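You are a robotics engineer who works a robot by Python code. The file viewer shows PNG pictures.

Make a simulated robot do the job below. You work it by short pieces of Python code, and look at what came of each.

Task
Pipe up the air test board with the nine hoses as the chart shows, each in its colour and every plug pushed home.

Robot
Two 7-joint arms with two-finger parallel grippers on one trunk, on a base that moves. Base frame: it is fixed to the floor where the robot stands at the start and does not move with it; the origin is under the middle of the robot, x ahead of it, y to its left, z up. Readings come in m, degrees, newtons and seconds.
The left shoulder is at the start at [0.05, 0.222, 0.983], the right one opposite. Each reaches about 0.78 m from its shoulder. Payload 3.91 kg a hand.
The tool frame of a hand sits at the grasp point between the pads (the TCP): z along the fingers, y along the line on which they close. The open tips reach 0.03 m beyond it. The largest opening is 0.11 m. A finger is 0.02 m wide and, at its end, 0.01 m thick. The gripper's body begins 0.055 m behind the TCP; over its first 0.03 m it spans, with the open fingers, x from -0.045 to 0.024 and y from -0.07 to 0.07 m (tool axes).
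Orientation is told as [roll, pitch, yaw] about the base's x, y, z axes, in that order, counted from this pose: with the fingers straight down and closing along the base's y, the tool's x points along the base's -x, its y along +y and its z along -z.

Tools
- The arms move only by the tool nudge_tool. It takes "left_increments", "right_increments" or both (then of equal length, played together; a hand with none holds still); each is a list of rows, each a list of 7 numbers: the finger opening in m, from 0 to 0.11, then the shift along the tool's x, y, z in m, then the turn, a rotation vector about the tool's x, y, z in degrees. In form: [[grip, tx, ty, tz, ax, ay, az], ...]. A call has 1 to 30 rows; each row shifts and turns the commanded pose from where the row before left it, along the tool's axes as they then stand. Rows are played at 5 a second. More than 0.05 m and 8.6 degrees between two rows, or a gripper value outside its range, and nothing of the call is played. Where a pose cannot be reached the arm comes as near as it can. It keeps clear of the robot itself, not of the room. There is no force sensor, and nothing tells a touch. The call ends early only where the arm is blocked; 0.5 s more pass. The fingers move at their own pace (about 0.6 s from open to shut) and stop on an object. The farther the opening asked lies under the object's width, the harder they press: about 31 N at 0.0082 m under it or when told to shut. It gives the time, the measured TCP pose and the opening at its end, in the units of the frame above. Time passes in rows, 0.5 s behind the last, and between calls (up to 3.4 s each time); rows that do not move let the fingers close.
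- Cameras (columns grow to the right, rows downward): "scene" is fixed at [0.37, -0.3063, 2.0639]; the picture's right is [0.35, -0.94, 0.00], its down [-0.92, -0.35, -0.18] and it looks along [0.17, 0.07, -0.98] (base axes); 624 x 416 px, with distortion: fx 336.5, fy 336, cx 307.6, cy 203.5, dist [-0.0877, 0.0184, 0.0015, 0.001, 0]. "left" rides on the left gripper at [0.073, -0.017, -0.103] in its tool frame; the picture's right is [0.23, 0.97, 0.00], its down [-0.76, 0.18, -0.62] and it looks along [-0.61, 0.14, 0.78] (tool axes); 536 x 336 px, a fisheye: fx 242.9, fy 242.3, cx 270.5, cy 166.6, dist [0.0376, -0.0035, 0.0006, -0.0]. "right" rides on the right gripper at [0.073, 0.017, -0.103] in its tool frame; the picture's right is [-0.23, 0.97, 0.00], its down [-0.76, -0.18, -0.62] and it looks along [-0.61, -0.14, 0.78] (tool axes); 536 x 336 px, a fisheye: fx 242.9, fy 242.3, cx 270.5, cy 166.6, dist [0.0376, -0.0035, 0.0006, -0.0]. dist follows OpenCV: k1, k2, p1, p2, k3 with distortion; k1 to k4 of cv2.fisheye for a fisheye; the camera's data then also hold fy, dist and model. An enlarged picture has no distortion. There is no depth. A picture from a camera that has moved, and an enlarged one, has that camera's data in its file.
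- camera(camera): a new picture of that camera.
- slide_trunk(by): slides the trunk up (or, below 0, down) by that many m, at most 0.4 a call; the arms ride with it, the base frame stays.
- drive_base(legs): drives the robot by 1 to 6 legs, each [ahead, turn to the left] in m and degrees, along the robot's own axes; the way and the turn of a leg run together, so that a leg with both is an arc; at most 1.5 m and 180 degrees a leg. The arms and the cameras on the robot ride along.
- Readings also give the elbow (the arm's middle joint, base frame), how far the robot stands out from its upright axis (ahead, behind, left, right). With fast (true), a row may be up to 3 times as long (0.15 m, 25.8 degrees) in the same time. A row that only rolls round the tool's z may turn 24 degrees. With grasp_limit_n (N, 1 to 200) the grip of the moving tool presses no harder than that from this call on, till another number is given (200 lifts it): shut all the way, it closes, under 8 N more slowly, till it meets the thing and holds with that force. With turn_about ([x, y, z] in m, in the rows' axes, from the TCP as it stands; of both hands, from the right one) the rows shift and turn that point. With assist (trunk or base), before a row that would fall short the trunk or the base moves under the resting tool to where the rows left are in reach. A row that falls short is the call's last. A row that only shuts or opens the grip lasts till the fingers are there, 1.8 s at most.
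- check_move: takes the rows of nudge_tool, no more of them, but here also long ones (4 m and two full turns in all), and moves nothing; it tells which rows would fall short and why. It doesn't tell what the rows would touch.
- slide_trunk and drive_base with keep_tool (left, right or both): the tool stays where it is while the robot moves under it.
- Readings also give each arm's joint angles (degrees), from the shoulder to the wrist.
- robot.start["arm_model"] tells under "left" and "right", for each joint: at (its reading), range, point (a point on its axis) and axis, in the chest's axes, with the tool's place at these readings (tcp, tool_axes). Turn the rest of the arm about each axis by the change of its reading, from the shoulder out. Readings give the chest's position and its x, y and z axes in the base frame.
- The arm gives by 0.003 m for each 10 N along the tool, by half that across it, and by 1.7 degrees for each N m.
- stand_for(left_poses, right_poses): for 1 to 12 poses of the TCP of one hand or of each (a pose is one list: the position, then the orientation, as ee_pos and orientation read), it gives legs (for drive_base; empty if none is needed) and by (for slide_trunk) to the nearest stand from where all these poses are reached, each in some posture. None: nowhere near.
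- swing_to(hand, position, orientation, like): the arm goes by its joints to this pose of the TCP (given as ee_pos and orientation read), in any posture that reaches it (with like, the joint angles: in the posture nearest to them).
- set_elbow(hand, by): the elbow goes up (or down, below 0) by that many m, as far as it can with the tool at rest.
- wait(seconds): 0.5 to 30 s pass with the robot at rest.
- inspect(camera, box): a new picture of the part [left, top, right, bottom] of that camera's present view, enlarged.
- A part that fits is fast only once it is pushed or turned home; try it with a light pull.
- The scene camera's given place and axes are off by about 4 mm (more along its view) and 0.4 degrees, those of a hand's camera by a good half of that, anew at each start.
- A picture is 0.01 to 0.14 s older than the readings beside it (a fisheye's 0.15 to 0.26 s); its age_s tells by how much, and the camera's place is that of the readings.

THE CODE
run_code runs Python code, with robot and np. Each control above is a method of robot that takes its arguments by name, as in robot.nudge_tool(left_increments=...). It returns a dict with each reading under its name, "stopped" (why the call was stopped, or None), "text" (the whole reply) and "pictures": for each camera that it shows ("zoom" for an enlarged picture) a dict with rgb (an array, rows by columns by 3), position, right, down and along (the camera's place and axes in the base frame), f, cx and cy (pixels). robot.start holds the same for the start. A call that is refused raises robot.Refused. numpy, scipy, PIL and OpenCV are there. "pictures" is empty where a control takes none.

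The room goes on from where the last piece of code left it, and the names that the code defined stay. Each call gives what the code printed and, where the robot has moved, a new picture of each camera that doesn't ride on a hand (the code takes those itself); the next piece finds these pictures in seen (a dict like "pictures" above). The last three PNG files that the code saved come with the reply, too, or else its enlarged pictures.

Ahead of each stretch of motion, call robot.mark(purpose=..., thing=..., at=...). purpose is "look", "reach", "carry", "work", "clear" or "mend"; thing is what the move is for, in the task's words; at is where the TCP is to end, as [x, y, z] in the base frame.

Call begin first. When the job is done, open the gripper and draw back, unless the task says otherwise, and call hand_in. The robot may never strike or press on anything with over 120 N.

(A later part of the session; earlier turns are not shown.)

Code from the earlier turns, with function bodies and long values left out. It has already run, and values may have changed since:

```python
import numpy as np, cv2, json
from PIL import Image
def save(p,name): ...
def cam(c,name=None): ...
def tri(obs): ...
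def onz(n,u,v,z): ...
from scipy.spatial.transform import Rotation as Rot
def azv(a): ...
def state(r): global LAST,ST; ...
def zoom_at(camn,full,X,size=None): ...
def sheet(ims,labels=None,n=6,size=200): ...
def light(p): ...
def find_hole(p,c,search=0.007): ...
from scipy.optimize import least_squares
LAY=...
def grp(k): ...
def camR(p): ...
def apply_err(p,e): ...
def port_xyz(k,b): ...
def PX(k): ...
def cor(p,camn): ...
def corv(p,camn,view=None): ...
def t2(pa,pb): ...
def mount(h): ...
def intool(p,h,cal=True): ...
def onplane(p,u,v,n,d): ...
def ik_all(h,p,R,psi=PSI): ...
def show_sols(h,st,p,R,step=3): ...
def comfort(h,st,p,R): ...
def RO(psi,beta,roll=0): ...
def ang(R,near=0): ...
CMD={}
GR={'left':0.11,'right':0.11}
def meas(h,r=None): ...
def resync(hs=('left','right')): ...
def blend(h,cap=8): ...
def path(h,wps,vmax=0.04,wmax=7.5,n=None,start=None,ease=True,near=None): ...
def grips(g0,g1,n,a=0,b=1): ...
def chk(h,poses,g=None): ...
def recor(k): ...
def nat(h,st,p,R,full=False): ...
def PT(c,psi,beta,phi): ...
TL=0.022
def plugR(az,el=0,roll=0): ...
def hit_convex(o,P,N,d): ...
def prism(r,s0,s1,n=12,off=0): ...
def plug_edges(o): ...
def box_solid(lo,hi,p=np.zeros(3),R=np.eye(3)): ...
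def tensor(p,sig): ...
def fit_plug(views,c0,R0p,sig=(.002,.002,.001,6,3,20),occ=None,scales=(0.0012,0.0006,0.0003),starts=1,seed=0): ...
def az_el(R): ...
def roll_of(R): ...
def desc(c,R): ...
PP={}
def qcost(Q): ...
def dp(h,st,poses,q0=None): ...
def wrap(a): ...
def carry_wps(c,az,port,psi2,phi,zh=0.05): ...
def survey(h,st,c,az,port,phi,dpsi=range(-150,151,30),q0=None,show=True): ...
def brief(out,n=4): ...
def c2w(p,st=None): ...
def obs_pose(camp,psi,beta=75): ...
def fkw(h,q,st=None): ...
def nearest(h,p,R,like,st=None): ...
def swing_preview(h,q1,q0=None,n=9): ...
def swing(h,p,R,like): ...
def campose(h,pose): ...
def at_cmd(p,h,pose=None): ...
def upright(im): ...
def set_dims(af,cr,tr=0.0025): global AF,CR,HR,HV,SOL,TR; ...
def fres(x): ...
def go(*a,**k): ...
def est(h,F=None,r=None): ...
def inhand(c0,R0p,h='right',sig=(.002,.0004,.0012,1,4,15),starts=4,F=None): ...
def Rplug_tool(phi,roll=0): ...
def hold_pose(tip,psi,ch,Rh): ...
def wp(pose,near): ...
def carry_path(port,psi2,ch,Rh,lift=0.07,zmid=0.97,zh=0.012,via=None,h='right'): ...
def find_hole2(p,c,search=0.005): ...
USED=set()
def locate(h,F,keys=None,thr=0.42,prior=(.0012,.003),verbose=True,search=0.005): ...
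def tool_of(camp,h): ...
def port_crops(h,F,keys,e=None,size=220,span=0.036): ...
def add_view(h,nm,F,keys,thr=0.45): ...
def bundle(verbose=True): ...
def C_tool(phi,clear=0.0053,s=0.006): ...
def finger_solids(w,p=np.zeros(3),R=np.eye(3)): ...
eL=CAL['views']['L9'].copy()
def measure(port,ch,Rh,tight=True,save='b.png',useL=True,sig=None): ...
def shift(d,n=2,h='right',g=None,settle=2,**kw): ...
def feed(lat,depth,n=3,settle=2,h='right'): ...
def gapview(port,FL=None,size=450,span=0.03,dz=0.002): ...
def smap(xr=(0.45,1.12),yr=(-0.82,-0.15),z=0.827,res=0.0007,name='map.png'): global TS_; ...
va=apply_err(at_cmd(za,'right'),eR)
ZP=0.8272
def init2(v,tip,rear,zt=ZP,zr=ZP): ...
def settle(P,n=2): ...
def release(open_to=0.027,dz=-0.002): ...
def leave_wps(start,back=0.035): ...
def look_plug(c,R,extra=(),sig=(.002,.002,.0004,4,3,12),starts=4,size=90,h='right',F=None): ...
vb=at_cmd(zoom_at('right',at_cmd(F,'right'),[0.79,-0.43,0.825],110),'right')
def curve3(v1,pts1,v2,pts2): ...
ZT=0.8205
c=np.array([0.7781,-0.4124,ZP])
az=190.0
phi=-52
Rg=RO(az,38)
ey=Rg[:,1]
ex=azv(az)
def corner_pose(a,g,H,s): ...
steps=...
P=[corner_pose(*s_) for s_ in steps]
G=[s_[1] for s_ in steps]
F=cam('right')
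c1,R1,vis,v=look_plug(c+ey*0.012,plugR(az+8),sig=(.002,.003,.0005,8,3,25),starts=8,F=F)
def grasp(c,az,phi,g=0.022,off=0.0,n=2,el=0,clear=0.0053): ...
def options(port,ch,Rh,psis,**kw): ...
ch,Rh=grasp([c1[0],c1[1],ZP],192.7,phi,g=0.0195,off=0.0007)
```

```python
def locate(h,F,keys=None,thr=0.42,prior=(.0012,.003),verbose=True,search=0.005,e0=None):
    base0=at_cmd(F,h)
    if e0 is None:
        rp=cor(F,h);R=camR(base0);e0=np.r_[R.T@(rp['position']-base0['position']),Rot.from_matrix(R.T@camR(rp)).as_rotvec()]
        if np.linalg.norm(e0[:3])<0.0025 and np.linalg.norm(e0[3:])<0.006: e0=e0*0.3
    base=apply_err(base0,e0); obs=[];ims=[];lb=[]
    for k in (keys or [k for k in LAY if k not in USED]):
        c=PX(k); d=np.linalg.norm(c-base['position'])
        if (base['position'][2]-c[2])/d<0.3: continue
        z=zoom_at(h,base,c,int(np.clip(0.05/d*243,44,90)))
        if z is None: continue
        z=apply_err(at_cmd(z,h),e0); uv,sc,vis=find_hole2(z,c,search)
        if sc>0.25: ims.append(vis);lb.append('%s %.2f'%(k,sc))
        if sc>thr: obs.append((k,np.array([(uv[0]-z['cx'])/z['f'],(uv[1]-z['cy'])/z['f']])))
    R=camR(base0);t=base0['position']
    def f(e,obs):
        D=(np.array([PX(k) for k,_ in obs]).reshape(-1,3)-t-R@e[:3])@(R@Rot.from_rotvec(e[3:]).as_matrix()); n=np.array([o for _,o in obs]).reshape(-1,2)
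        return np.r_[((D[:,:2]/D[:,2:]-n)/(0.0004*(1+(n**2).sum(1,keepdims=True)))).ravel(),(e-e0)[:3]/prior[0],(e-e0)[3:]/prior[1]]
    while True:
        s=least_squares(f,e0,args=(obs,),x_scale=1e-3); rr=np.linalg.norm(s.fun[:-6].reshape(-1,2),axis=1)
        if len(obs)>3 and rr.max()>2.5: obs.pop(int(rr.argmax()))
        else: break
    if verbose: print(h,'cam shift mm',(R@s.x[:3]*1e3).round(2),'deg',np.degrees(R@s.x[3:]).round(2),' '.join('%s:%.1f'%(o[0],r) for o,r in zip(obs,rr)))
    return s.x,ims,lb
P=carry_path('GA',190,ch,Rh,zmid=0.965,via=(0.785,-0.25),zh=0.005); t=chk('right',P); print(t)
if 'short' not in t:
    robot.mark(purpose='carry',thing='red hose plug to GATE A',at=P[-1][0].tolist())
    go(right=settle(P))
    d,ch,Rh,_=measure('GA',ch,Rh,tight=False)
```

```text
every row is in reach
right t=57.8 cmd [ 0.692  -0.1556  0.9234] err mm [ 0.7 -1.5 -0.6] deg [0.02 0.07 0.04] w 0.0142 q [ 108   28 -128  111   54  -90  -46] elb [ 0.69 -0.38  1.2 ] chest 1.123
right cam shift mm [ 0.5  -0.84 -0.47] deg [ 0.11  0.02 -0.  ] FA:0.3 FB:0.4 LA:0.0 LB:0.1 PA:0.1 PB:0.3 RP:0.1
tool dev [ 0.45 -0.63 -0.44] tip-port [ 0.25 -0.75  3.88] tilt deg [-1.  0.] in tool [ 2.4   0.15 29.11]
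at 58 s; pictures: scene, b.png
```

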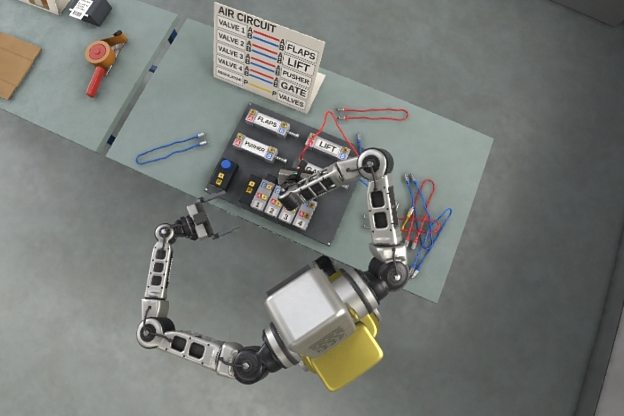

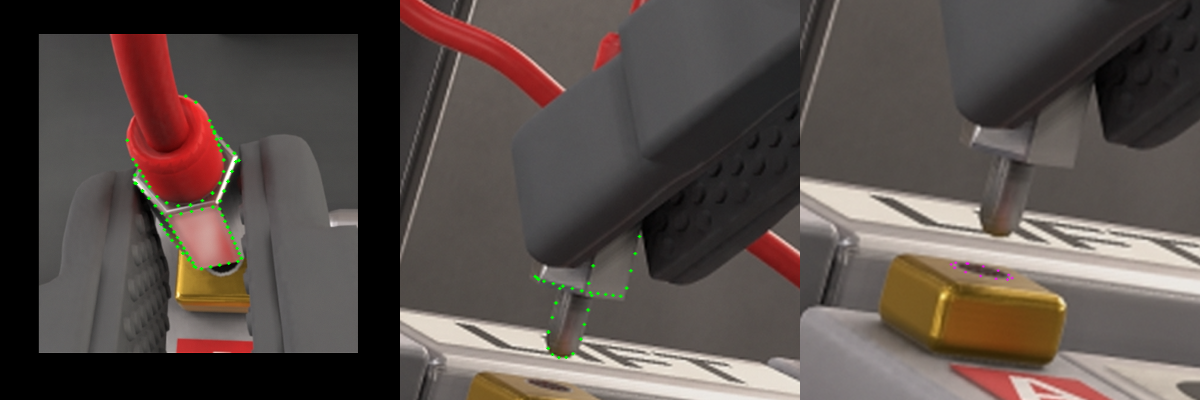

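```python
def tipdepth(port,ch,Rh):
    F=cam('right'); eR,_,_=locate('right',F,verbose=False); pt,Rt=tool_of(apply_err(at_cmd(F,'right'),eR),'right')
    return pt+Rt@(ch+TL*Rh[:,0])-PX(port),pt-CMD['right'][0]
def insert(port,d,ch,Rh,what,over=0.0075,useL=True):
    p,R=CMD['right']; p0=p-d; tot=0.010+over
    robot.mark(purpose='work',thing=what,at=(p0+[0,0,-0.010]).tolist())
    zs=[z for z in np.linspace(d[2],-0.0045,max(3,int((d[2]+0.0045)/0.004)+1)+1)[1:]]
    go(right=settle([(p0+[0,0,z],R) for z in zs],1),free=False,quiet=True)
    t,dev=tipdepth(port,ch,Rh); print('entered: tip',(t*1e3).round(1),'dev',(dev*1e3).round(1))
    if t[2]>-0.0017: print('NOT IN'); Image.fromarray(gapview(port)).save('c.png'); return False
    go(right=settle([(p0+[0,0,z],R) for z in np.linspace(-0.0045,-tot,5)[1:]]),free=False,quiet=True)
    t,dev=tipdepth(port,ch,Rh); print('pressed: tip',(t*1e3).round(1),'dev',(dev*1e3).round(1)); g1=gapview(port,size=360)
    if t[2]>-0.0092: print('NOT HOME'); Image.fromarray(g1).save('c.png'); return False
    robot.mark(purpose='work',thing='light pull: '+what,at=(p0+[0,0,-0.008]).tolist())
    go(right=settle([(p0+[0,0,z],R) for z in (-0.012,-0.008)]),free=False,quiet=True)
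    t,dev=tipdepth(port,ch,Rh); print('pulled: tip',(t*1e3).round(1),'dev',(dev*1e3).round(1)); g2=gapview(port,size=360)
    c_,R_,vis,z=inhand(ch,Rh,sig=(.0008,.0003,.0005,1,2,5),starts=2)
    Image.fromarray(sheet([g1,g2,vis],None,3,360)).save('c.png'); USED.add(port); return True
ok=insert('GA',d,ch,Rh,'red hose plug into GATE A')
smap((0.62,1.12),(-0.62,-0.05))
```

```text
entered: tip [-0.  -0.1 -2. ] dev [ 0.4 -0.7  2. ]

pressed: tip [ 0.3  0.1 -9.6] dev [ 0.  -0.4  7. ]

pulled: tip [ 0.2  0.  -9.4] dev [ 0.7 -0.4 -1.7]
in hand c [ 2.38  0.19 28.83] phi -53.1 side 0.5 roll -0 tip [-15.22   0.38  42.03] sc 0.357
at 61 s; pictures: scene, c.png, map.png
```

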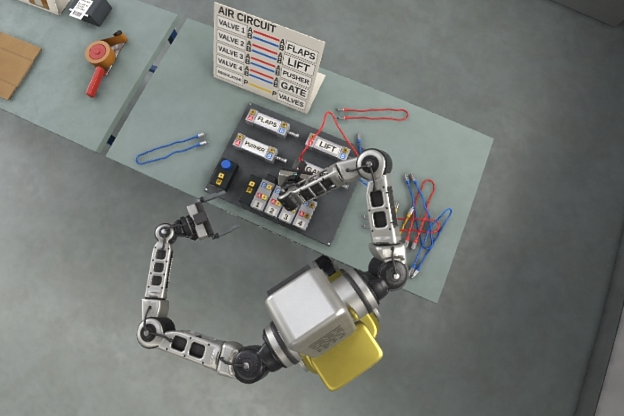

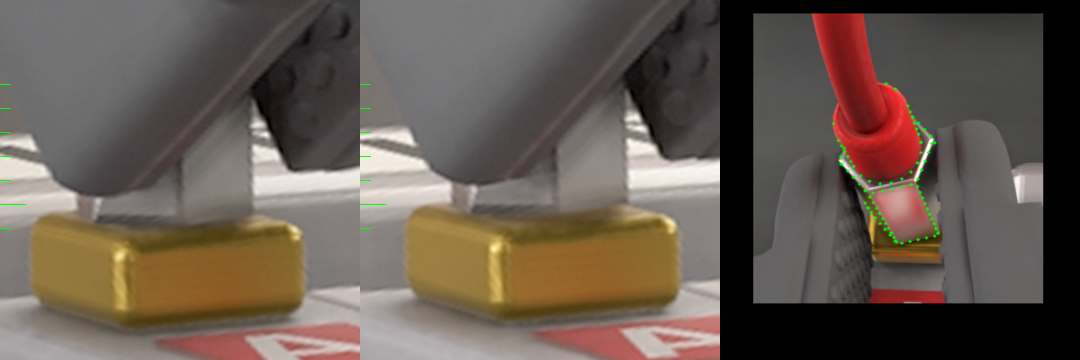

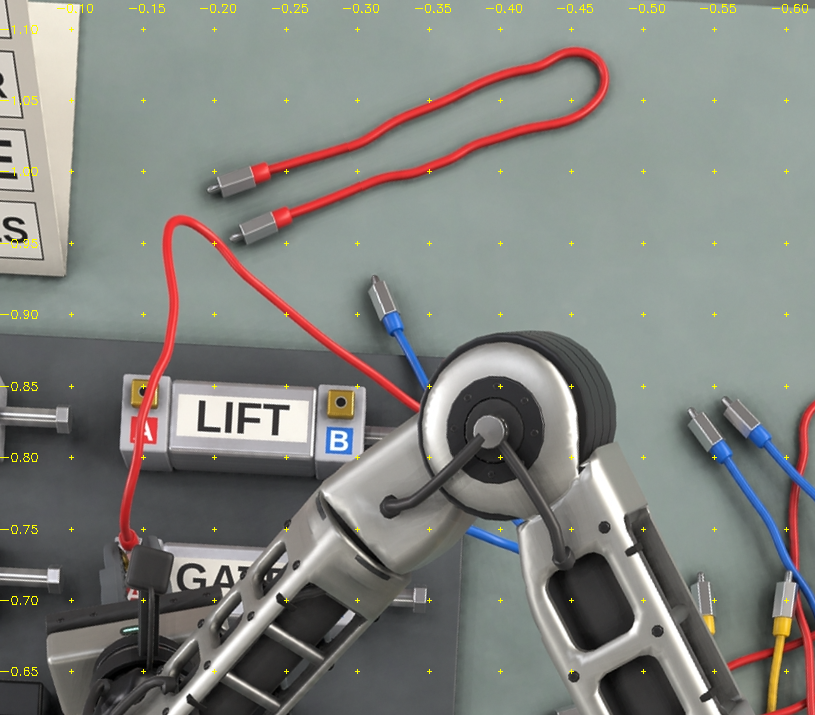

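```python
F=cam('right','a'); eR,_,_=locate('right',F)
za=robot.inspect(camera='right',box=[290,0,490,150])['pictures']['zoom']; va=apply_err(at_cmd(za,'right'),eR); save(za,'b.png')
S=cam('scene'); vs=cor(zoom_at('scene',S,[0.915,-0.317,ZP]),'scene')
c,R,sc,vis=fit_plug([vs],[0.915,-0.317,ZP],plugR(25),sig=(.003,.003,.0003,8,3,15),starts=5); PP['B2b']=(c,R); print(desc(c,R)); Image.fromarray(vis[0]).save('c.png')
```

```text
right cam shift mm [ 1.15  0.02 -1.56] deg [-0.18  0.22 -0.08] FA:0.2 FB:0.1 LA:0.1 LB:0.2 PA:0.3 PB:0.2
c [ 0.9084 -0.3182  0.8272] az 22.6 el -4.5 roll 13
at 61 s; pictures: a.png, b.png, c.png
```

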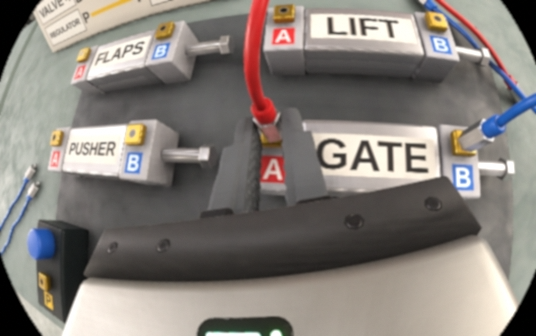

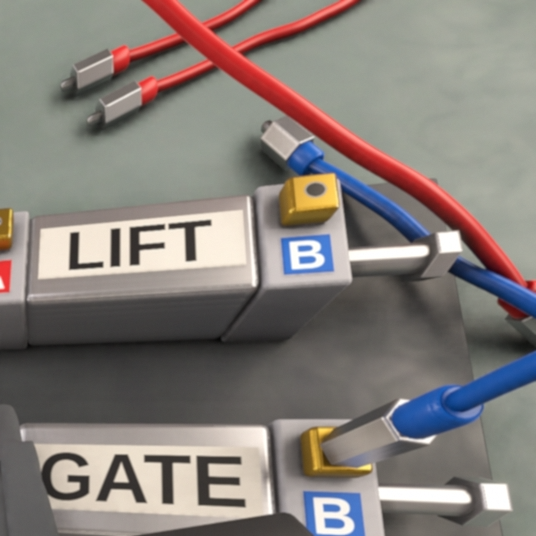

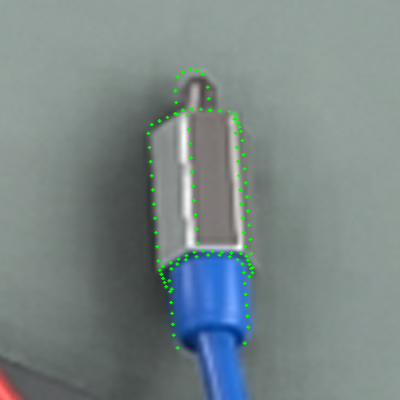

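```python
zs2=robot.inspect(camera='scene',box=[315,105,395,175])['pictures']['zoom']; vs2=cor(zs2,'scene'); save(zs2,'a.png')
zb=robot.inspect(camera='right',box=[440,20,536,130])['pictures']['zoom']; vb=apply_err(at_cmd(zb,'right'),eR); save(zb,'b.png')
FL=cam('left'); zl=robot.inspect(camera='left',box=[200,10,360,130])['pictures']['zoom']; vl=apply_err(at_cmd(zl,'left'),eL); Image.fromarray(upright(zl['rgb'])).save('c.png')
```

```text
at 61 s; pictures: a.png, b.png, c.png
```

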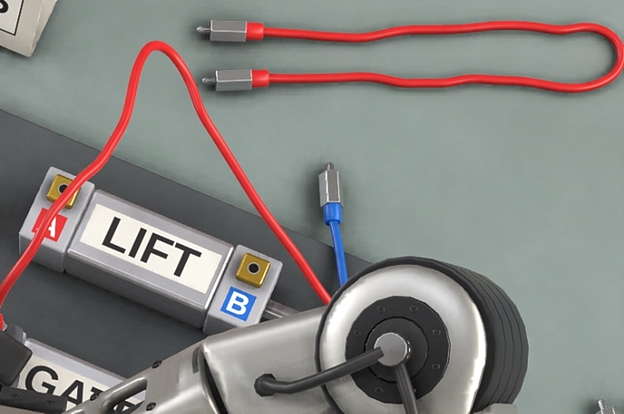

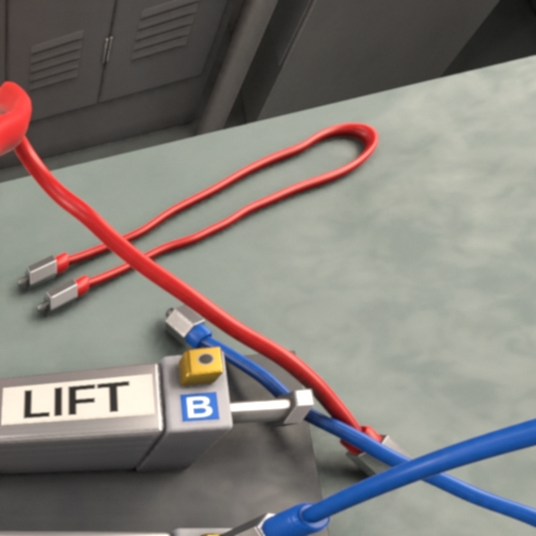

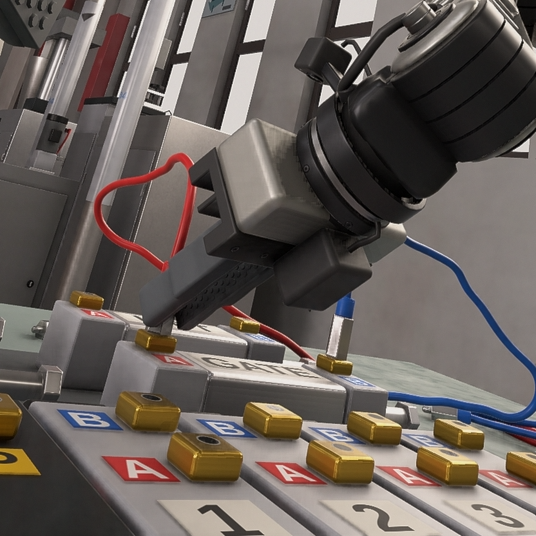

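```python
for o in curve3(vs2,[(190,80),(225,155),(258,205),(295,255),(325,297)],vb,[(22,150),(60,195),(100,228),(140,262),(200,305),(250,340),(290,365),(325,398),(355,430)]): print('red',o)
for o in curve3(vs2,[(334,225),(338,250),(343,280)],vb,[(198,334),(215,345),(250,368),(280,388),(320,420),(365,440),(420,472),(536,520)]): print('blue',o)
for uv in [(362,438),(378,458)]: print(onz(vb,*uv,0.83))
for uv in [(320,420),(365,440),(420,472),(536,520)]: print([onz(vb,*uv,z) for z in (0.84,0.85)])
```

```text
red (array([ 0.9103, -0.2103,  0.9116]), 0.0002)
red (array([ 0.8759, -0.2476,  0.8996]), 0.0001)
red (array([ 0.8564, -0.278 ,  0.8884]), 0.0001)
red (array([ 0.8381, -0.3113,  0.8758]), 0.0)
red (array([ 0.8217, -0.3387,  0.8669]), 0.0001)
blue (array([ 0.8838, -0.3288,  0.8335]), 0.0)
blue (array([ 0.867 , -0.337 ,  0.8363]), 0.0)
blue (array([ 0.8473, -0.3467,  0.8394]), 0.0001)
[ 0.7956 -0.404   0.83  ]
[ 0.7807 -0.4088  0.83  ]
[array([ 0.8039, -0.3747,  0.84  ]), array([ 0.7964, -0.3641,  0.85  ])]
[array([ 0.7874, -0.3936,  0.84  ]), array([ 0.7807, -0.382 ,  0.85  ])]
[array([ 0.764 , -0.4137,  0.84  ]), array([ 0.7587, -0.401 ,  0.85  ])]
[array([ 0.7324, -0.4531,  0.84  ]), array([ 0.7287, -0.4384,  0.85  ])]
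at 61 s; pictures: none, as the robot has not moved
```

```python
def leave_to(wps,open_to=0.024,g_end=0.026,what='',purpose_thing='',back=0.035,near=None,dry=False):
    Pr,Gr=release(open_to); p,R=Pr[-1]; a=ang(R,wps[0][1] if near is None else near)
    w=[(p-back*R[:,2]+[0,0,0.006],a[0],a[1])]+wps
    P=path('right',w,start=Pr[-1],near=a[0]); cost,Q,mn=dp('right',ST,P,LAST['right_joint angles']); t=chk('right',Pr+P); print(len(P),int(cost),round(mn),None if Q is None else Q[-1].round(),t[:200])
    if 'short' in t or dry: return False
    robot.mark(purpose='clear',thing=what,at=w[0][0].tolist())
    go(right=Pr,gr=Gr,free=False,quiet=True)
    robot.mark(purpose='reach',thing=purpose_thing,at=P[-1][0].tolist())
    n=len(P); go(right=settle(P),gr=[open_to]*3+grips(open_to,g_end,n-3,0.2,0.6)+[g_end]*2); return True
c=np.array([0.779,-0.411,ZP]);az=208;phi=-52
leave_to([(np.array([0.69,-0.21,1.06]),193,-28),(np.array([0.76,-0.35,1.05]),202,15),(PT(c+[0,0,0.10],az,33,phi),az,33),(PT(c+[0,0,0.045],az,33,phi),az,33)],g_end=0.03,what='red plug in GATE A',purpose_thing='red hose, second plug')
F=cam('right','a'); v=at_cmd(zoom_at('right',at_cmd(F,'right'),c,110),'right'); save(v,'b.png')
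```

```text
17 310 6 [ 107.   68. -126.   78.  118. -100. -149.] every row is in reach

right t=65.8 cmd [ 0.7916 -0.4043  0.8975] err mm [ 0.6 -0.   1.3] deg [-0.17  0.14  0.15] w 0.0295 q [  99   70 -115   78  114 -103 -148] elb [ 0.73 -0.59  1.13] chest 1.122
at 66 s; pictures: scene, a.png, b.png
```

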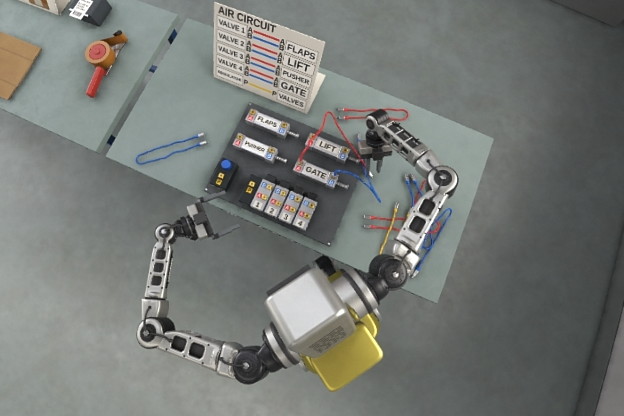

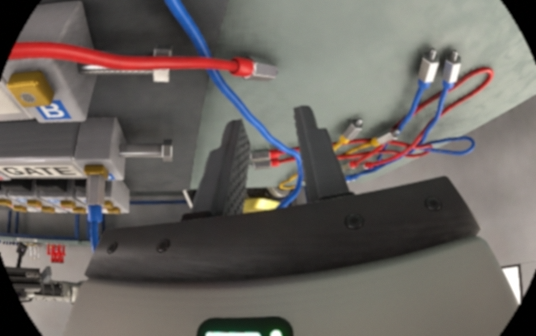

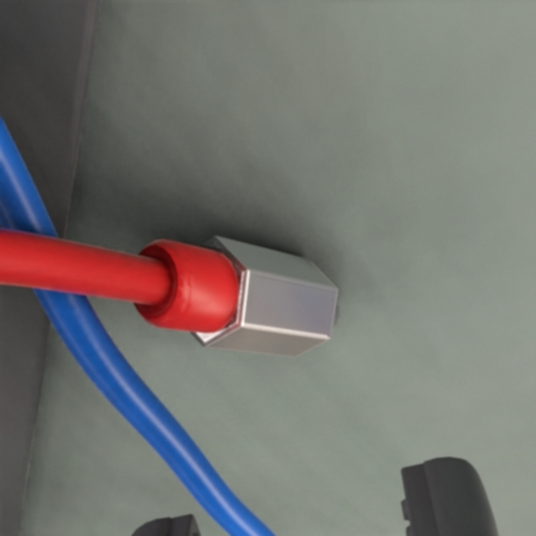

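```python
c,R,L=init2(v,(335,315),(165,283),0.823,0.836); print(L,desc(c,R))
res=[]
for el in (-12,-22):
    c1,R1,sc,vis=fit_plug([v],c,plugR(az_el(R)[0],el),sig=(.003,.003,.003,6,6,25),starts=6); print(desc(c1,R1),sc); res.append((sc,c1,R1,vis))
_,c1,R1,vis=max(res,key=lambda r:r[0])
c2,R2,sc,vis2=fit_plug([v,vb],c1,R1,sig=(.002,.002,.002,3,3,8),starts=4); print(desc(c2,R2),sc)
Image.fromarray(sheet(vis+vis2,None,3,400)).save('a.png')
```

```text
0.03952737402384031 c [ 0.7804 -0.4084  0.8292] az -115.7 el -19.2 roll 0
c [ 0.7806 -0.4078  0.8293] az -119.5 el -22.8 roll 9 0.3123738658177667
c [ 0.7808 -0.4077  0.8294] az -119.7 el -23.0 roll 9 0.3226363137594475
c [ 0.782  -0.4074  0.8308] az -120.3 el -23.2 roll 8 0.25323754980955643
at 66 s; pictures: a.png
```

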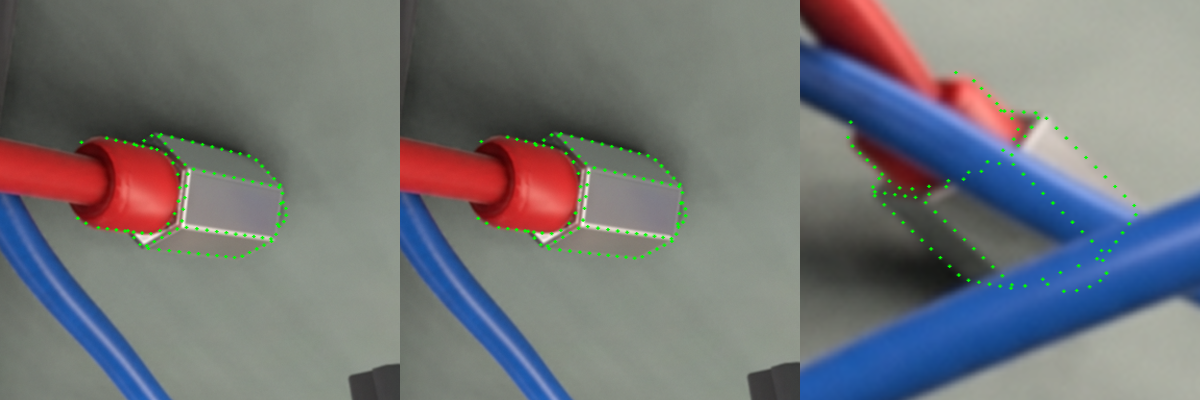

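```python
cP=np.array([0.7826,-0.4069,0.8315]);azP=240;elP=-23
for phi in (-42,-50):
    b=90-abs(phi)+elP; R=RO(azP,b); pg=cP-R@C_tool(phi,0.0075); print(phi,b); show_sols('right',ST,pg,R,step=2)
    P=path('right',[(pg+[0,0,0.025],azP,b),(pg,azP,b)],near=208); print(chk('right',P))
```

```text
-42 25
0 -120 [ 114   62 -142   89  108  -85 -170] m 2 elbow [ 0.73 -0.56  1.17]
0 -110 [ 102   67 -124   89  101  -92 -168] m 3 elbow [ 0.73 -0.58  1.14]
0 -100 [  85   70 -100   89   94  -99 -167] m 4 elbow [ 0.73 -0.59  1.11]
0 -90 [  65   69  -75   89   87 -106 -167] m 4 elbow [ 0.72 -0.59  1.07]
0 -80 [  49   66  -52   89   80 -113 -168] m 1 elbow [ 0.72 -0.59  1.04]
0 70 [  67  -16   77   89  -92 -101  101] m 7 elbow [ 0.55 -0.27  1.01]
0 80 [ 74 -17  86  89 -99 -94 102] m 6 elbow [ 0.55 -0.26  1.04]
0 90 [  81  -17   96   89 -106  -87  103] m 6 elbow [ 0.55 -0.25  1.07]
0 100 [  88  -15  105   89 -113  -80  106] m 7 elbow [ 0.56 -0.25  1.11]
0 110 [  95  -13  114   89 -121  -74  109] m 9 elbow [ 0.57 -0.26  1.14]
0 120 [ 101  -10  122   89 -130  -68  114] m 13 elbow [ 0.58 -0.27  1.17]
0 130 [ 107   -6  130   89 -139  -63  119] m 16 elbow [ 0.6  -0.28  1.19]
0 140 [ 111   -1  138   89 -149  -59  126] m 9 elbow [ 0.61 -0.3   1.22]
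0 150 [ 116    4  145   89 -160  -56  133] m 1 elbow [ 0.63 -0.32  1.24]
1 -120 [ 114   62 -142   89  -72   85   10] m 5 elbow [ 0.73 -0.56  1.17]
1 -110 [ 102   67 -124   89  -79   92   12] m 23 elbow [ 0.73 -0.58  1.14]
1 -100 [  85   70 -100   89  -86   99   13] m 16 elbow [ 0.73 -0.59  1.11]
1 -90 [ 65  69 -75  89 -93 106  13] m 8 elbow [ 0.72 -0.59  1.07]
1 -80 [  49   66  -52   89 -100  113   12] m 1 elbow [ 0.72 -0.59  1.04]
1 70 [ 67 -16  77  89  88 101 -79] m 7 elbow [ 0.55 -0.27  1.01]
1 80 [ 74 -17  86  89  81  94 -78] m 6 elbow [ 0.55 -0.26  1.04]
1 90 [ 81 -17  96  89  74  87 -77] m 6 elbow [ 0.55 -0.25  1.07]
1 100 [ 88 -15 105  89  67  80 -74] m 7 elbow [ 0.56 -0.25  1.11]
1 110 [ 95 -13 114  89  59  74 -71] m 9 elbow [ 0.57 -0.26  1.14]
1 120 [101 -10 122  89  50  68 -66] m 13 elbow [ 0.58 -0.27  1.17]
1 130 [107  -6 130  89  41  63 -61] m 16 elbow [ 0.6  -0.28  1.19]
1 140 [111  -1 138  89  31  59 -54] m 9 elbow [ 0.61 -0.3   1.22]
1 150 [116   4 145  89  20  56 -47] m 1 elbow [ 0.63 -0.32  1.24]
3 -160 [-53 144  -2  89 -38  62  -7] m 3 elbow [ 0.7  -0.46  1.25]
3 -150 [-54 137   6  89 -48  67  -1] m 10 elbow [ 0.71 -0.49  1.24]
3 -140 [-55 130  15  89 -56  72   4] m 10 elbow [ 0.72 -0.52  1.22]
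3 -130 [-59 123  25  89 -64  79   7] m 6 elbow [ 0.73 -0.54  1.19]
every row is in reach
-50 17
0 -110 [ 111   72 -132   96   99  -84 -166] m 5 elbow [ 0.72 -0.6   1.15]
0 -100 [  88   75 -103   96   92  -92 -166] m 6 elbow [ 0.72 -0.62  1.11]
0 -90 [  59   75  -68   96   86  -99 -166] m 6 elbow [ 0.72 -0.62  1.08]
0 -80 [  39   71  -42   96   79 -107 -167] m 5 elbow [ 0.71 -0.62  1.04]
0 -70 [  28   65  -25   96   71 -114 -169] m 1 elbow [ 0.7  -0.62  1.01]
0 70 [ 67 -17  77  96 -85 -99  97] m 5 elbow [ 0.54 -0.27  1.01]
0 80 [ 74 -18  87  96 -92 -92  96] m 4 elbow [ 0.54 -0.26  1.04]
0 90 [ 82 -18  96  96 -98 -84  97] m 4 elbow [ 0.55 -0.25  1.08]
0 100 [  89  -17  105   96 -105  -77   99] m 6 elbow [ 0.55 -0.25  1.11]
0 110 [  97  -14  114   96 -113  -70  101] m 8 elbow [ 0.56 -0.26  1.15]
0 120 [ 103  -11  122   96 -121  -63  105] m 12 elbow [ 0.58 -0.27  1.18]
0 130 [ 109   -7  130   96 -130  -57  110] m 16 elbow [ 0.59 -0.28  1.21]
0 140 [ 115   -2  137   96 -140  -52  116] m 10 elbow [ 0.61 -0.3   1.23]
0 150 [ 119    4  144   96 -152  -47  125] m 3 elbow [ 0.62 -0.33  1.25]
1 -110 [ 111   72 -132   96  -81   84   14] m 14 elbow [ 0.72 -0.6   1.15]
1 -100 [  88   75 -103   96  -88   92   14] m 23 elbow [ 0.72 -0.62  1.11]
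1 -90 [ 59  75 -68  96 -94  99  14] m 15 elbow [ 0.72 -0.62  1.08]
1 -80 [  39   71  -42   96 -101  107   13] m 8 elbow [ 0.71 -0.62  1.04]
1 -70 [  28   65  -25   96 -109  114   11] m 1 elbow [ 0.7  -0.62  1.01]
1 70 [ 67 -17  77  96  95  99 -83] m 5 elbow [ 0.54 -0.27  1.01]
1 80 [ 74 -18  87  96  88  92 -84] m 4 elbow [ 0.54 -0.26  1.04]
1 90 [ 82 -18  96  96  82  84 -83] m 4 elbow [ 0.55 -0.25  1.08]
1 100 [ 89 -17 105  96  75  77 -81] m 6 elbow [ 0.55 -0.25  1.11]
1 110 [ 97 -14 114  96  67  70 -79] m 8 elbow [ 0.56 -0.26  1.15]
1 120 [103 -11 122  96  59  63 -75] m 12 elbow [ 0.58 -0.27  1.18]
1 130 [109  -7 130  96  50  57 -70] m 16 elbow [ 0.59 -0.28  1.21]
1 140 [115  -2 137  96  40  52 -64] m 10 elbow [ 0.61 -0.3   1.23]
1 150 [119   4 144  96  28  47 -55] m 3 elbow [ 0.62 -0.33  1.25]
2 -130 [ -50  121   17   96  113  -70 -171] m 1 elbow [ 0.72 -0.57  1.21]
2 -120 [ -56  114   29   96  106  -77 -168] m 3 elbow [ 0.72 -0.59  1.18]
3 -160 [-47 142  -6  96 -39  51  -6] m 4 elbow [ 0.7  -0.48  1.27]
3 -150 [-46 135   0  96 -50  57   1] m 12 elbow [ 0.71 -0.51  1.25]
3 -140 [-47 128   8  96 -59  63   6] m 18 elbow [ 0.71 -0.54  1.23]
3 -130 [-50 121  17  96 -67  70   9] m 16 elbow [ 0.72 -0.57  1.21]
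3 -120 [-56 114  29  96 -74  77  12] m 9 elbow [ 0.72 -0.59  1.18]
every row is in reach
at 66 s; pictures: scene
```

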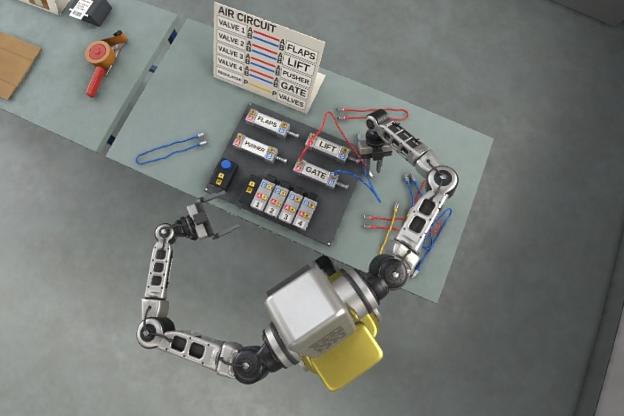

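```python
Rp=plugR(azP,elP); ey=RO(azP,20)[:,1]
for X,e in curve3(v,[(0,140),(40,260),(90,350),(130,398),(170,445),(250,525)],vb,[(250,368),(280,388),(320,420),(365,440),(420,472),(480,498),(536,520)]): print(X,e,'along %.4f lat %.4f'%((X-cP)@azv(azP),(X-cP)@ey))
```

```text
[ 0.8127 -0.3677  0.841 ] 0.0 along -0.0490 lat 0.0065
[ 0.7989 -0.3724  0.8443] 0.0001 along -0.0380 lat -0.0031
[ 0.7867 -0.3797  0.8476] 0.0 along -0.0256 lat -0.0100
[ 0.7784 -0.3862  0.8487] 0.0 along -0.0158 lat -0.0140
[ 0.7685 -0.3937  0.8494] 0.0001 along -0.0044 lat -0.0188
[ 0.7476 -0.412   0.8512] 0.0 along 0.0219 lat -0.0278
at 66 s; pictures: none, as the robot has not moved
```

```python
phi=-48; b=90-abs(phi)+elP; R=RO(azP,b); clear=0.0072; pg=cP-R@C_tool(phi,clear); zc=(pg+R@np.array([0.0098,0,0.0295]))[2]; print(zc)
P1=path('right',[(pg+[0,0,0.038],azP,b),(pg+[0,0,0.8448-zc],azP,b)],near=208,vmax=0.015)
P2=[P1[-1]]*2+[(pg+[0,0,(0.8448-zc)*t],R) for t in (0.7,0.35,0)]
G=grips(0.03,0.005,len(P1),0,0.4)+[0.015,0.022]+[0.022]*3; t=chk('right',P1+P2); print(len(P1),t)
if 'short' not in t:
    robot.mark(purpose='reach',thing='red hose, second plug',at=pg.tolist())
    go(right=settle(P1+P2),gr=G+[0.022]*2,free=False)
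    c1,R1,vis,v=look_plug(cP,plugR(azP,elP,8),sig=(.0015,.002,.001,4,4,12)); print('in tool',R.T@(c1-pg),C_tool(phi,clear))
    Image.fromarray(sheet(vis+[v['rgb']],None,2,500)).save('a.png')
```

```text
0.8272167518260781
8 every row is in reach
right t=69.1 cmd [ 0.7869 -0.3994  0.8583] err mm [ 1.7 -0.   0.7] deg [ 0.04 -0.13  0.13] w 0.0223 q [ 101   73 -119   94   96  -90 -167] elb [ 0.72 -0.61  1.13] chest 1.119
c [ 0.7804 -0.4064  0.8306] az -119.8 el -22.5 roll 7 sc 0.219
in tool [ 0.0002 -0.0022  0.0292] [0.0005 0.     0.0282]
at 69 s; pictures: scene, a.png
```

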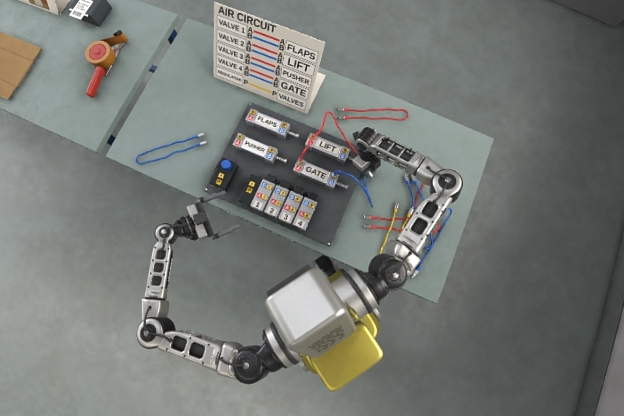

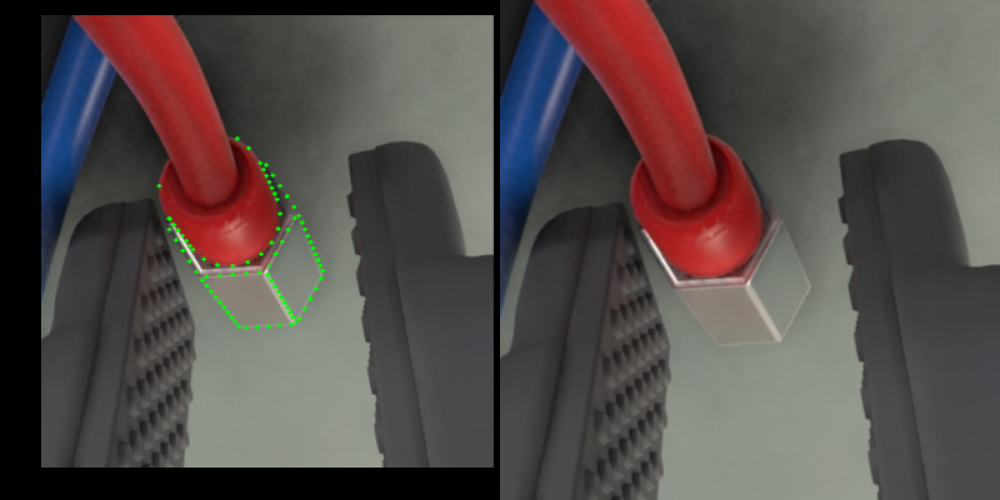

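```python
def close(dy=0.0,phi=-50,clear=0.0053,dz=0):
    p,R=CMD['right']; p=p+R[:,1]*dy+[0,0,dz]; go(right=[(p,R)]*3,gr=[GR['right'],0.0,0.0],free=False)
    ch,Rh,vis,z=inhand(C_tool(phi,clear),Rplug_tool(phi),sig=(.0015,.0004,.001,1,3,20),starts=6); Image.fromarray(sheet([vis,z['rgb']],None,2,400)).save('a.png'); return ch,Rh
ch,Rh=close(-0.0018,phi,clear)
def carry2(port,psi2,ch,Rh,vias,zh=0.005,zapp=0.04,near=None):
    """vias: (x,y,z of the plug, psi, beta)"""
    w=[(np.array(v[:3])-RO(v[3],v[4])@ch,v[3],v[4]) for v in vias]; T=PX(port)
    w+=[wp(hold_pose(T+[0,0,zh+zapp],psi2,ch,Rh),psi2),wp(hold_pose(T+[0,0,zh],psi2,ch,Rh),psi2)]
    return path('right',w,near=vias[0][3] if near is None else near)
def test(P):
    cost,Q,mn=dp('right',ST,P,LAST['right_joint angles']); t=chk('right',P); print(len(P),int(cost),round(mn),None if Q is None else Q[-1].round(),t[:230]); return 'short' not in t
for psi2 in (150,165,180):
    test(carry2('4A',psi2,ch,Rh,[(0.785,-0.39,0.92,232,15),(0.76,-0.29,1.0,205,-8),(0.65,-0.225,0.99,(205+psi2)/2-5,-32)]))
```

```text
right t=70.0 cmd [ 0.7854 -0.3985  0.8583] err mm [1.2 0.1 1.4] deg [ 0.04 -0.13  0.13] w 0.0138 q [ 101   73 -119   94   96  -90 -167] elb [ 0.72 -0.61  1.13] chest 1.119
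in hand c [ 0.05  0.12 28.07] phi -49.0 side 0.4 roll 8 tip [-16.54   0.26  42.51] sc 0.229
19 344 7 [ 117.   -3. -127.  109.  108.  -96.   -0.] every row is in reach
18 357 7 [ 118.   -3. -126.  118.  100.  -94.   -3.] every row is in reach
17 374 7 [ 116.   -0. -124.  127.   87.  -97.   -6.] every row is in reach
at 70 s; pictures: scene, a.png
```

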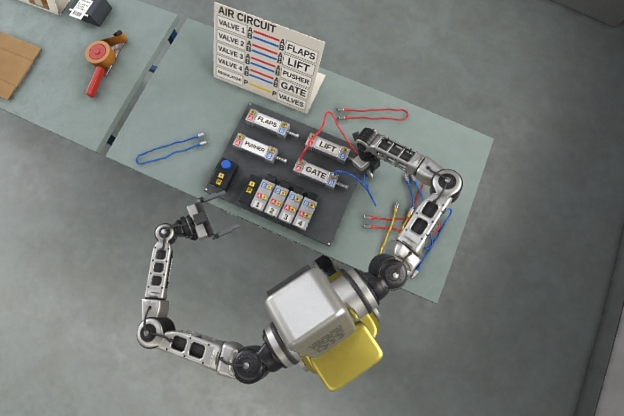

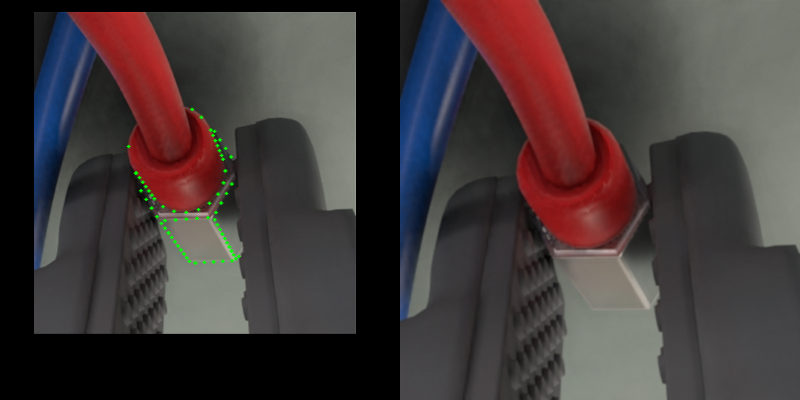

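```python
P=carry2('4A',168,ch,Rh,[(0.785,-0.39,0.92,232,15),(0.76,-0.29,1.0,205,-8),(0.65,-0.225,0.99,181,-32)])
if test(P):
    robot.mark(purpose='carry',thing='red hose plug to valve 4 A',at=P[-1][0].tolist())
    go(right=settle(P))
    d,ch,Rh,_=measure('4A',ch,Rh,tight=False); cam('right','a')
```

```text
18 355 7 [ 119.   -3. -126.  120.   98.  -94.   -4.] every row is in reach
right t=74.1 cmd [ 0.5168 -0.2387  0.926 ] err mm [ 0.7 -0.6 -0.2] deg [0.09 0.25 0.15] w 0.0138 q [ 116   -1 -125  121   95  -97   -3] elb [ 0.58 -0.29  1.24] chest 1.122
right cam shift mm [ 1.4   0.28 -0.13] deg [0.07 0.15 0.16] FB:0.0 PA:0.3 PB:0.5 1A:0.3 1B:0.1 2A:0.3 2B:0.1 3A:0.4 3B:0.0
tool dev [ 1.06  0.52 -0.2 ] tip-port [1.4  0.83 3.53] tilt deg [-0.4  0.4] in tool [-0.56 -0.1  29.16]
at 74 s; pictures: scene, b.png, a.png
```

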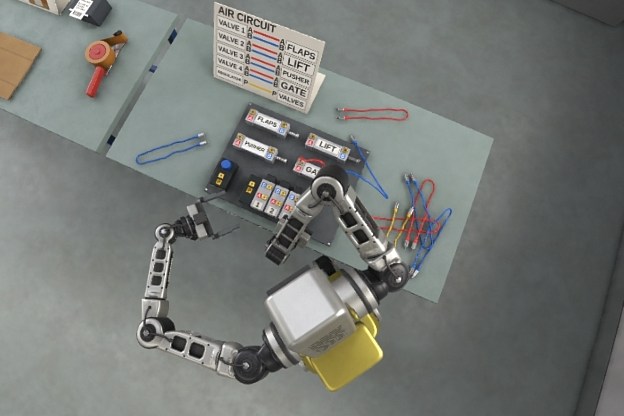

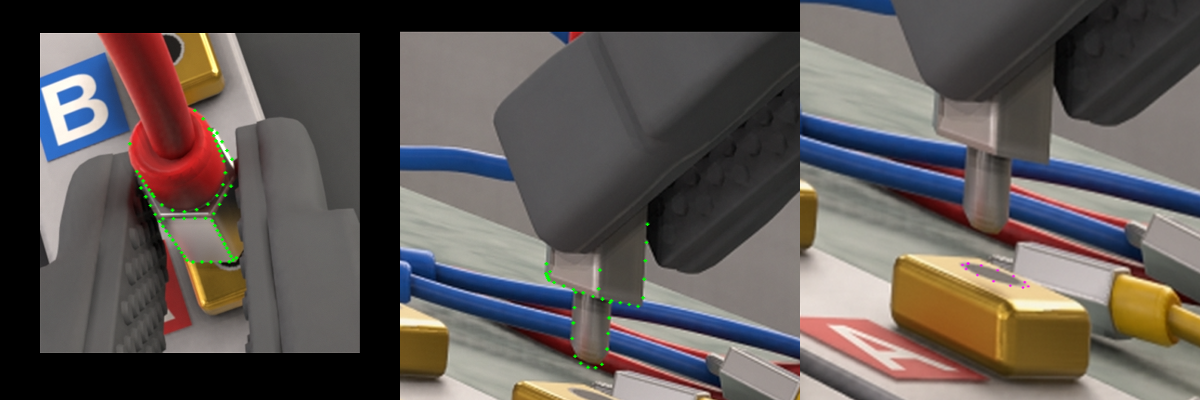

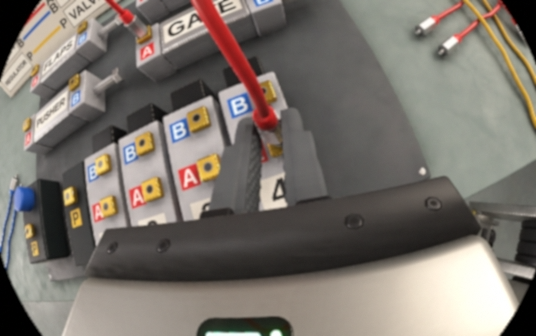

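```python
ok=insert('4A',d,ch,Rh,'red hose plug into valve 4 A')
smap((0.5,1.05),(-0.62,-0.05))
FL=cam('left'); zl=robot.inspect(camera='left',box=[170,0,350,150])['pictures']['zoom']; vl=apply_err(at_cmd(zl,'left'),eL); Image.fromarray(upright(zl['rgb'])).save('b.png')
```

```text
entered: tip [ 0.3  0.2 -2.8] dev [1.3 0.6 1.5]

pressed: tip [  0.3   0.1 -10.7] dev [0.6 0.7 6.2]

pulled: tip [ 0.   0.  -9.3] dev [ 1.4  0.4 -1.4]
in hand c [-0.65 -0.08 29.11] phi -49.7 side -0.2 roll 11 tip [-17.41  -0.15  43.35] sc 0.321
at 78 s; pictures: scene, c.png, map.png, b.png
```

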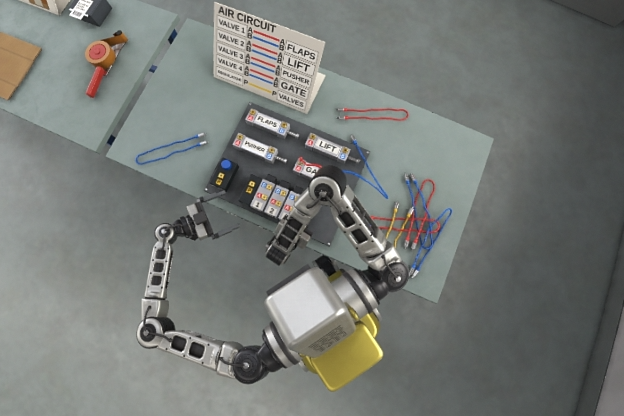

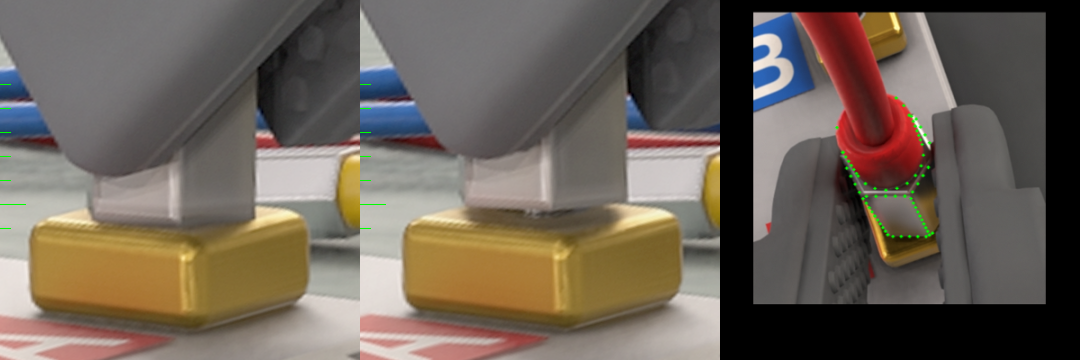

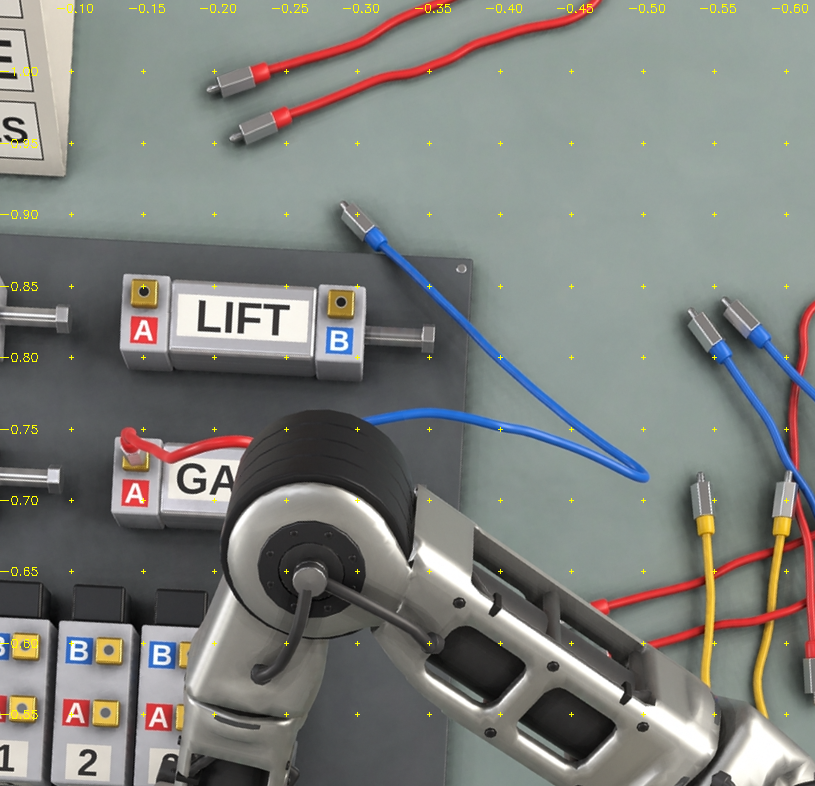

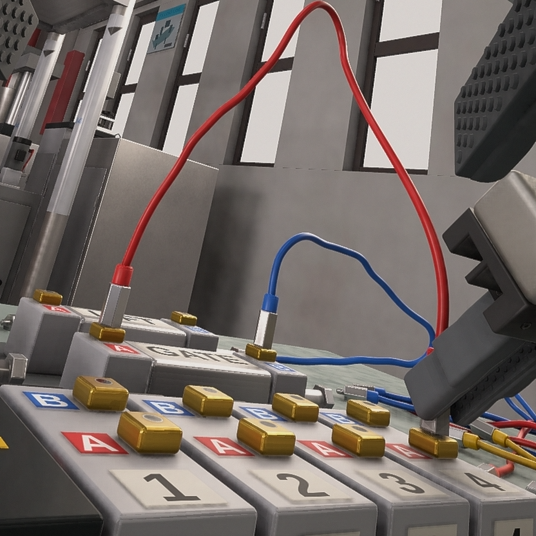

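```python
ims=[gapview('4A',size=360)]
for i in range(2):
    feed([0,0],-0.0015,n=1)
    t,dev=tipdepth('4A',ch,Rh); print('tip',(t*1e3).round(2),'dev',(dev*1e3).round(2)); ims.append(gapview('4A',size=360))
    if t[2]>-0.008: break
Image.fromarray(sheet(ims,None,3,360)).save('c.png')
```

```text
right t=78.2 cmd [ 0.5155 -0.2396  0.9159] err mm [ 1.   0.4 -0.8] deg [0.06 0.43 0.06] w 0.0137 q [ 114   -1 -126  120   94  -96   -2] elb [ 0.58 -0.29  1.23] chest 1.120
tip [ 0.19  0.1  -8.43] dev [ 1.5   0.67 -2.01]
right t=78.9 cmd [ 0.5155 -0.2396  0.9174] err mm [0.2 0.8 1.2] deg [0.15 0.21 0.01] w 0.0137 q [ 115   -1 -125  120   94  -96   -2] elb [ 0.58 -0.28  1.23] chest 1.120
tip [ 0.18  0.03 -4.51] dev [1.33 0.51 0.35]
at 79 s; pictures: scene, c.png
```

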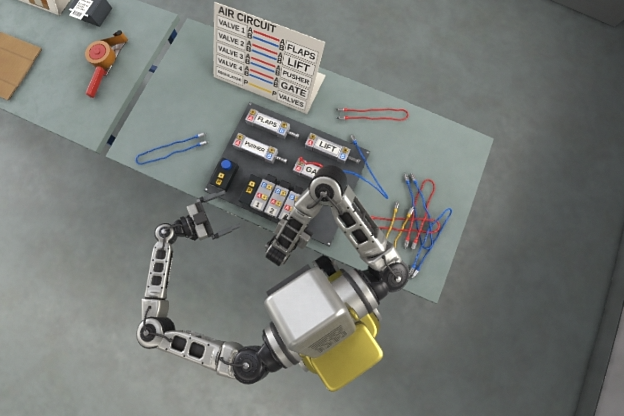

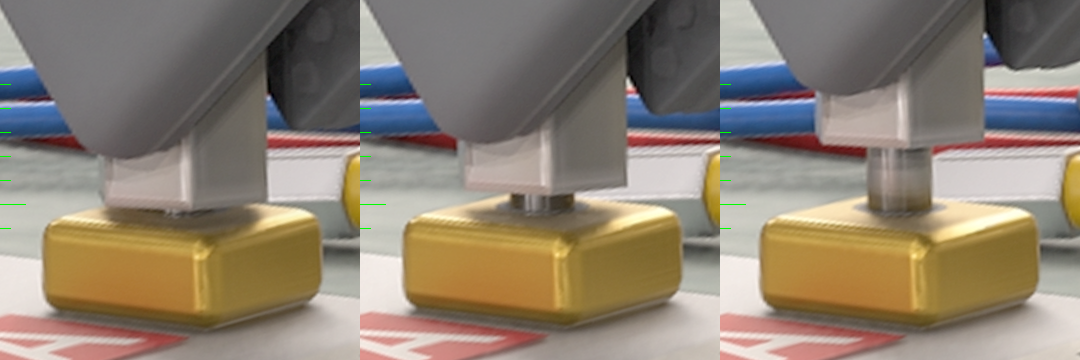

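```python
robot.mark(purpose='mend',thing='red hose plug into valve 4 A again',at=(CMD['right'][0]+[0,0,-0.005]).tolist())
feed([0,0],-0.008,n=2)
t,dev0=tipdepth('4A',ch,Rh); print('clear: tip',(t*1e3).round(2),'dev',(dev0*1e3).round(2))
p0=CMD['right'][0]-t; R=CMD['right'][1]; ims=[];lb=[]
for z in (-0.007,-0.011,-0.014,-0.017,-0.0205):
    p1=CMD['right'][0]; go(right=settle([((p1+p0+[0,0,z])/2,R),(p0+[0,0,z],R)]),free=False,quiet=True)
    t,dev=tipdepth('4A',ch,Rh); print('cmd %.1f'%(z*1e3),'tip',(t*1e3).round(2),'give',((dev-dev0)*1e3).round(2)); ims.append(gapview('4A',size=300));lb.append(str(z))
for z in (-0.010,-0.0085,-0.0072):
    p1=CMD['right'][0]; go(right=settle([((p1+p0+[0,0,z])/2,R),(p0+[0,0,z],R)]),free=False,quiet=True)
    t,dev=tipdepth('4A',ch,Rh); print('cmd %.1f'%(z*1e3),'tip',(t*1e3).round(2),'give',((dev-dev0)*1e3).round(2)); ims.append(gapview('4A',size=300));lb.append(str(z))
    if t[2]>-0.009: break
Image.fromarray(sheet(ims,lb,4,300)).save('c.png')
```

```text
right t=79.8 cmd [ 0.5155 -0.2396  0.9254] err mm [ 0.7 -0.7  1.8] deg [0.08 0.22 0.03] w 0.0137 q [ 116   -1 -124  121   95  -97   -3] elb [ 0.58 -0.29  1.24] chest 1.120
clear: tip [-0.02  0.13  4.43] dev [1.06 0.65 1.24]

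cmd -7.0 tip [ 0.24  0.04 -4.98] give [-0.18  0.13  1.79]

cmd -11.0 tip [ 0.26  0.02 -8.  ] give [-0.41  0.17  2.64]

cmd -14.0 tip [  0.3    0.08 -10.61] give [-0.39  0.2   3.02]

cmd -17.0 tip [  0.31   0.06 -10.6 ] give [-0.65  0.13  5.89]

cmd -20.5 tip [  0.64   0.1  -11.8 ] give [-0.67  0.25  8.  ]

cmd -10.0 tip [  0.32   0.06 -11.83] give [ 0.49 -0.1  -1.73]

cmd -8.5 tip [  0.38   0.03 -11.12] give [ 0.56 -0.08 -2.52]

cmd -7.2 tip [  0.37  -0.06 -10.03] give [ 0.49 -0.16 -2.76]
at 87 s; pictures: scene, c.png
```

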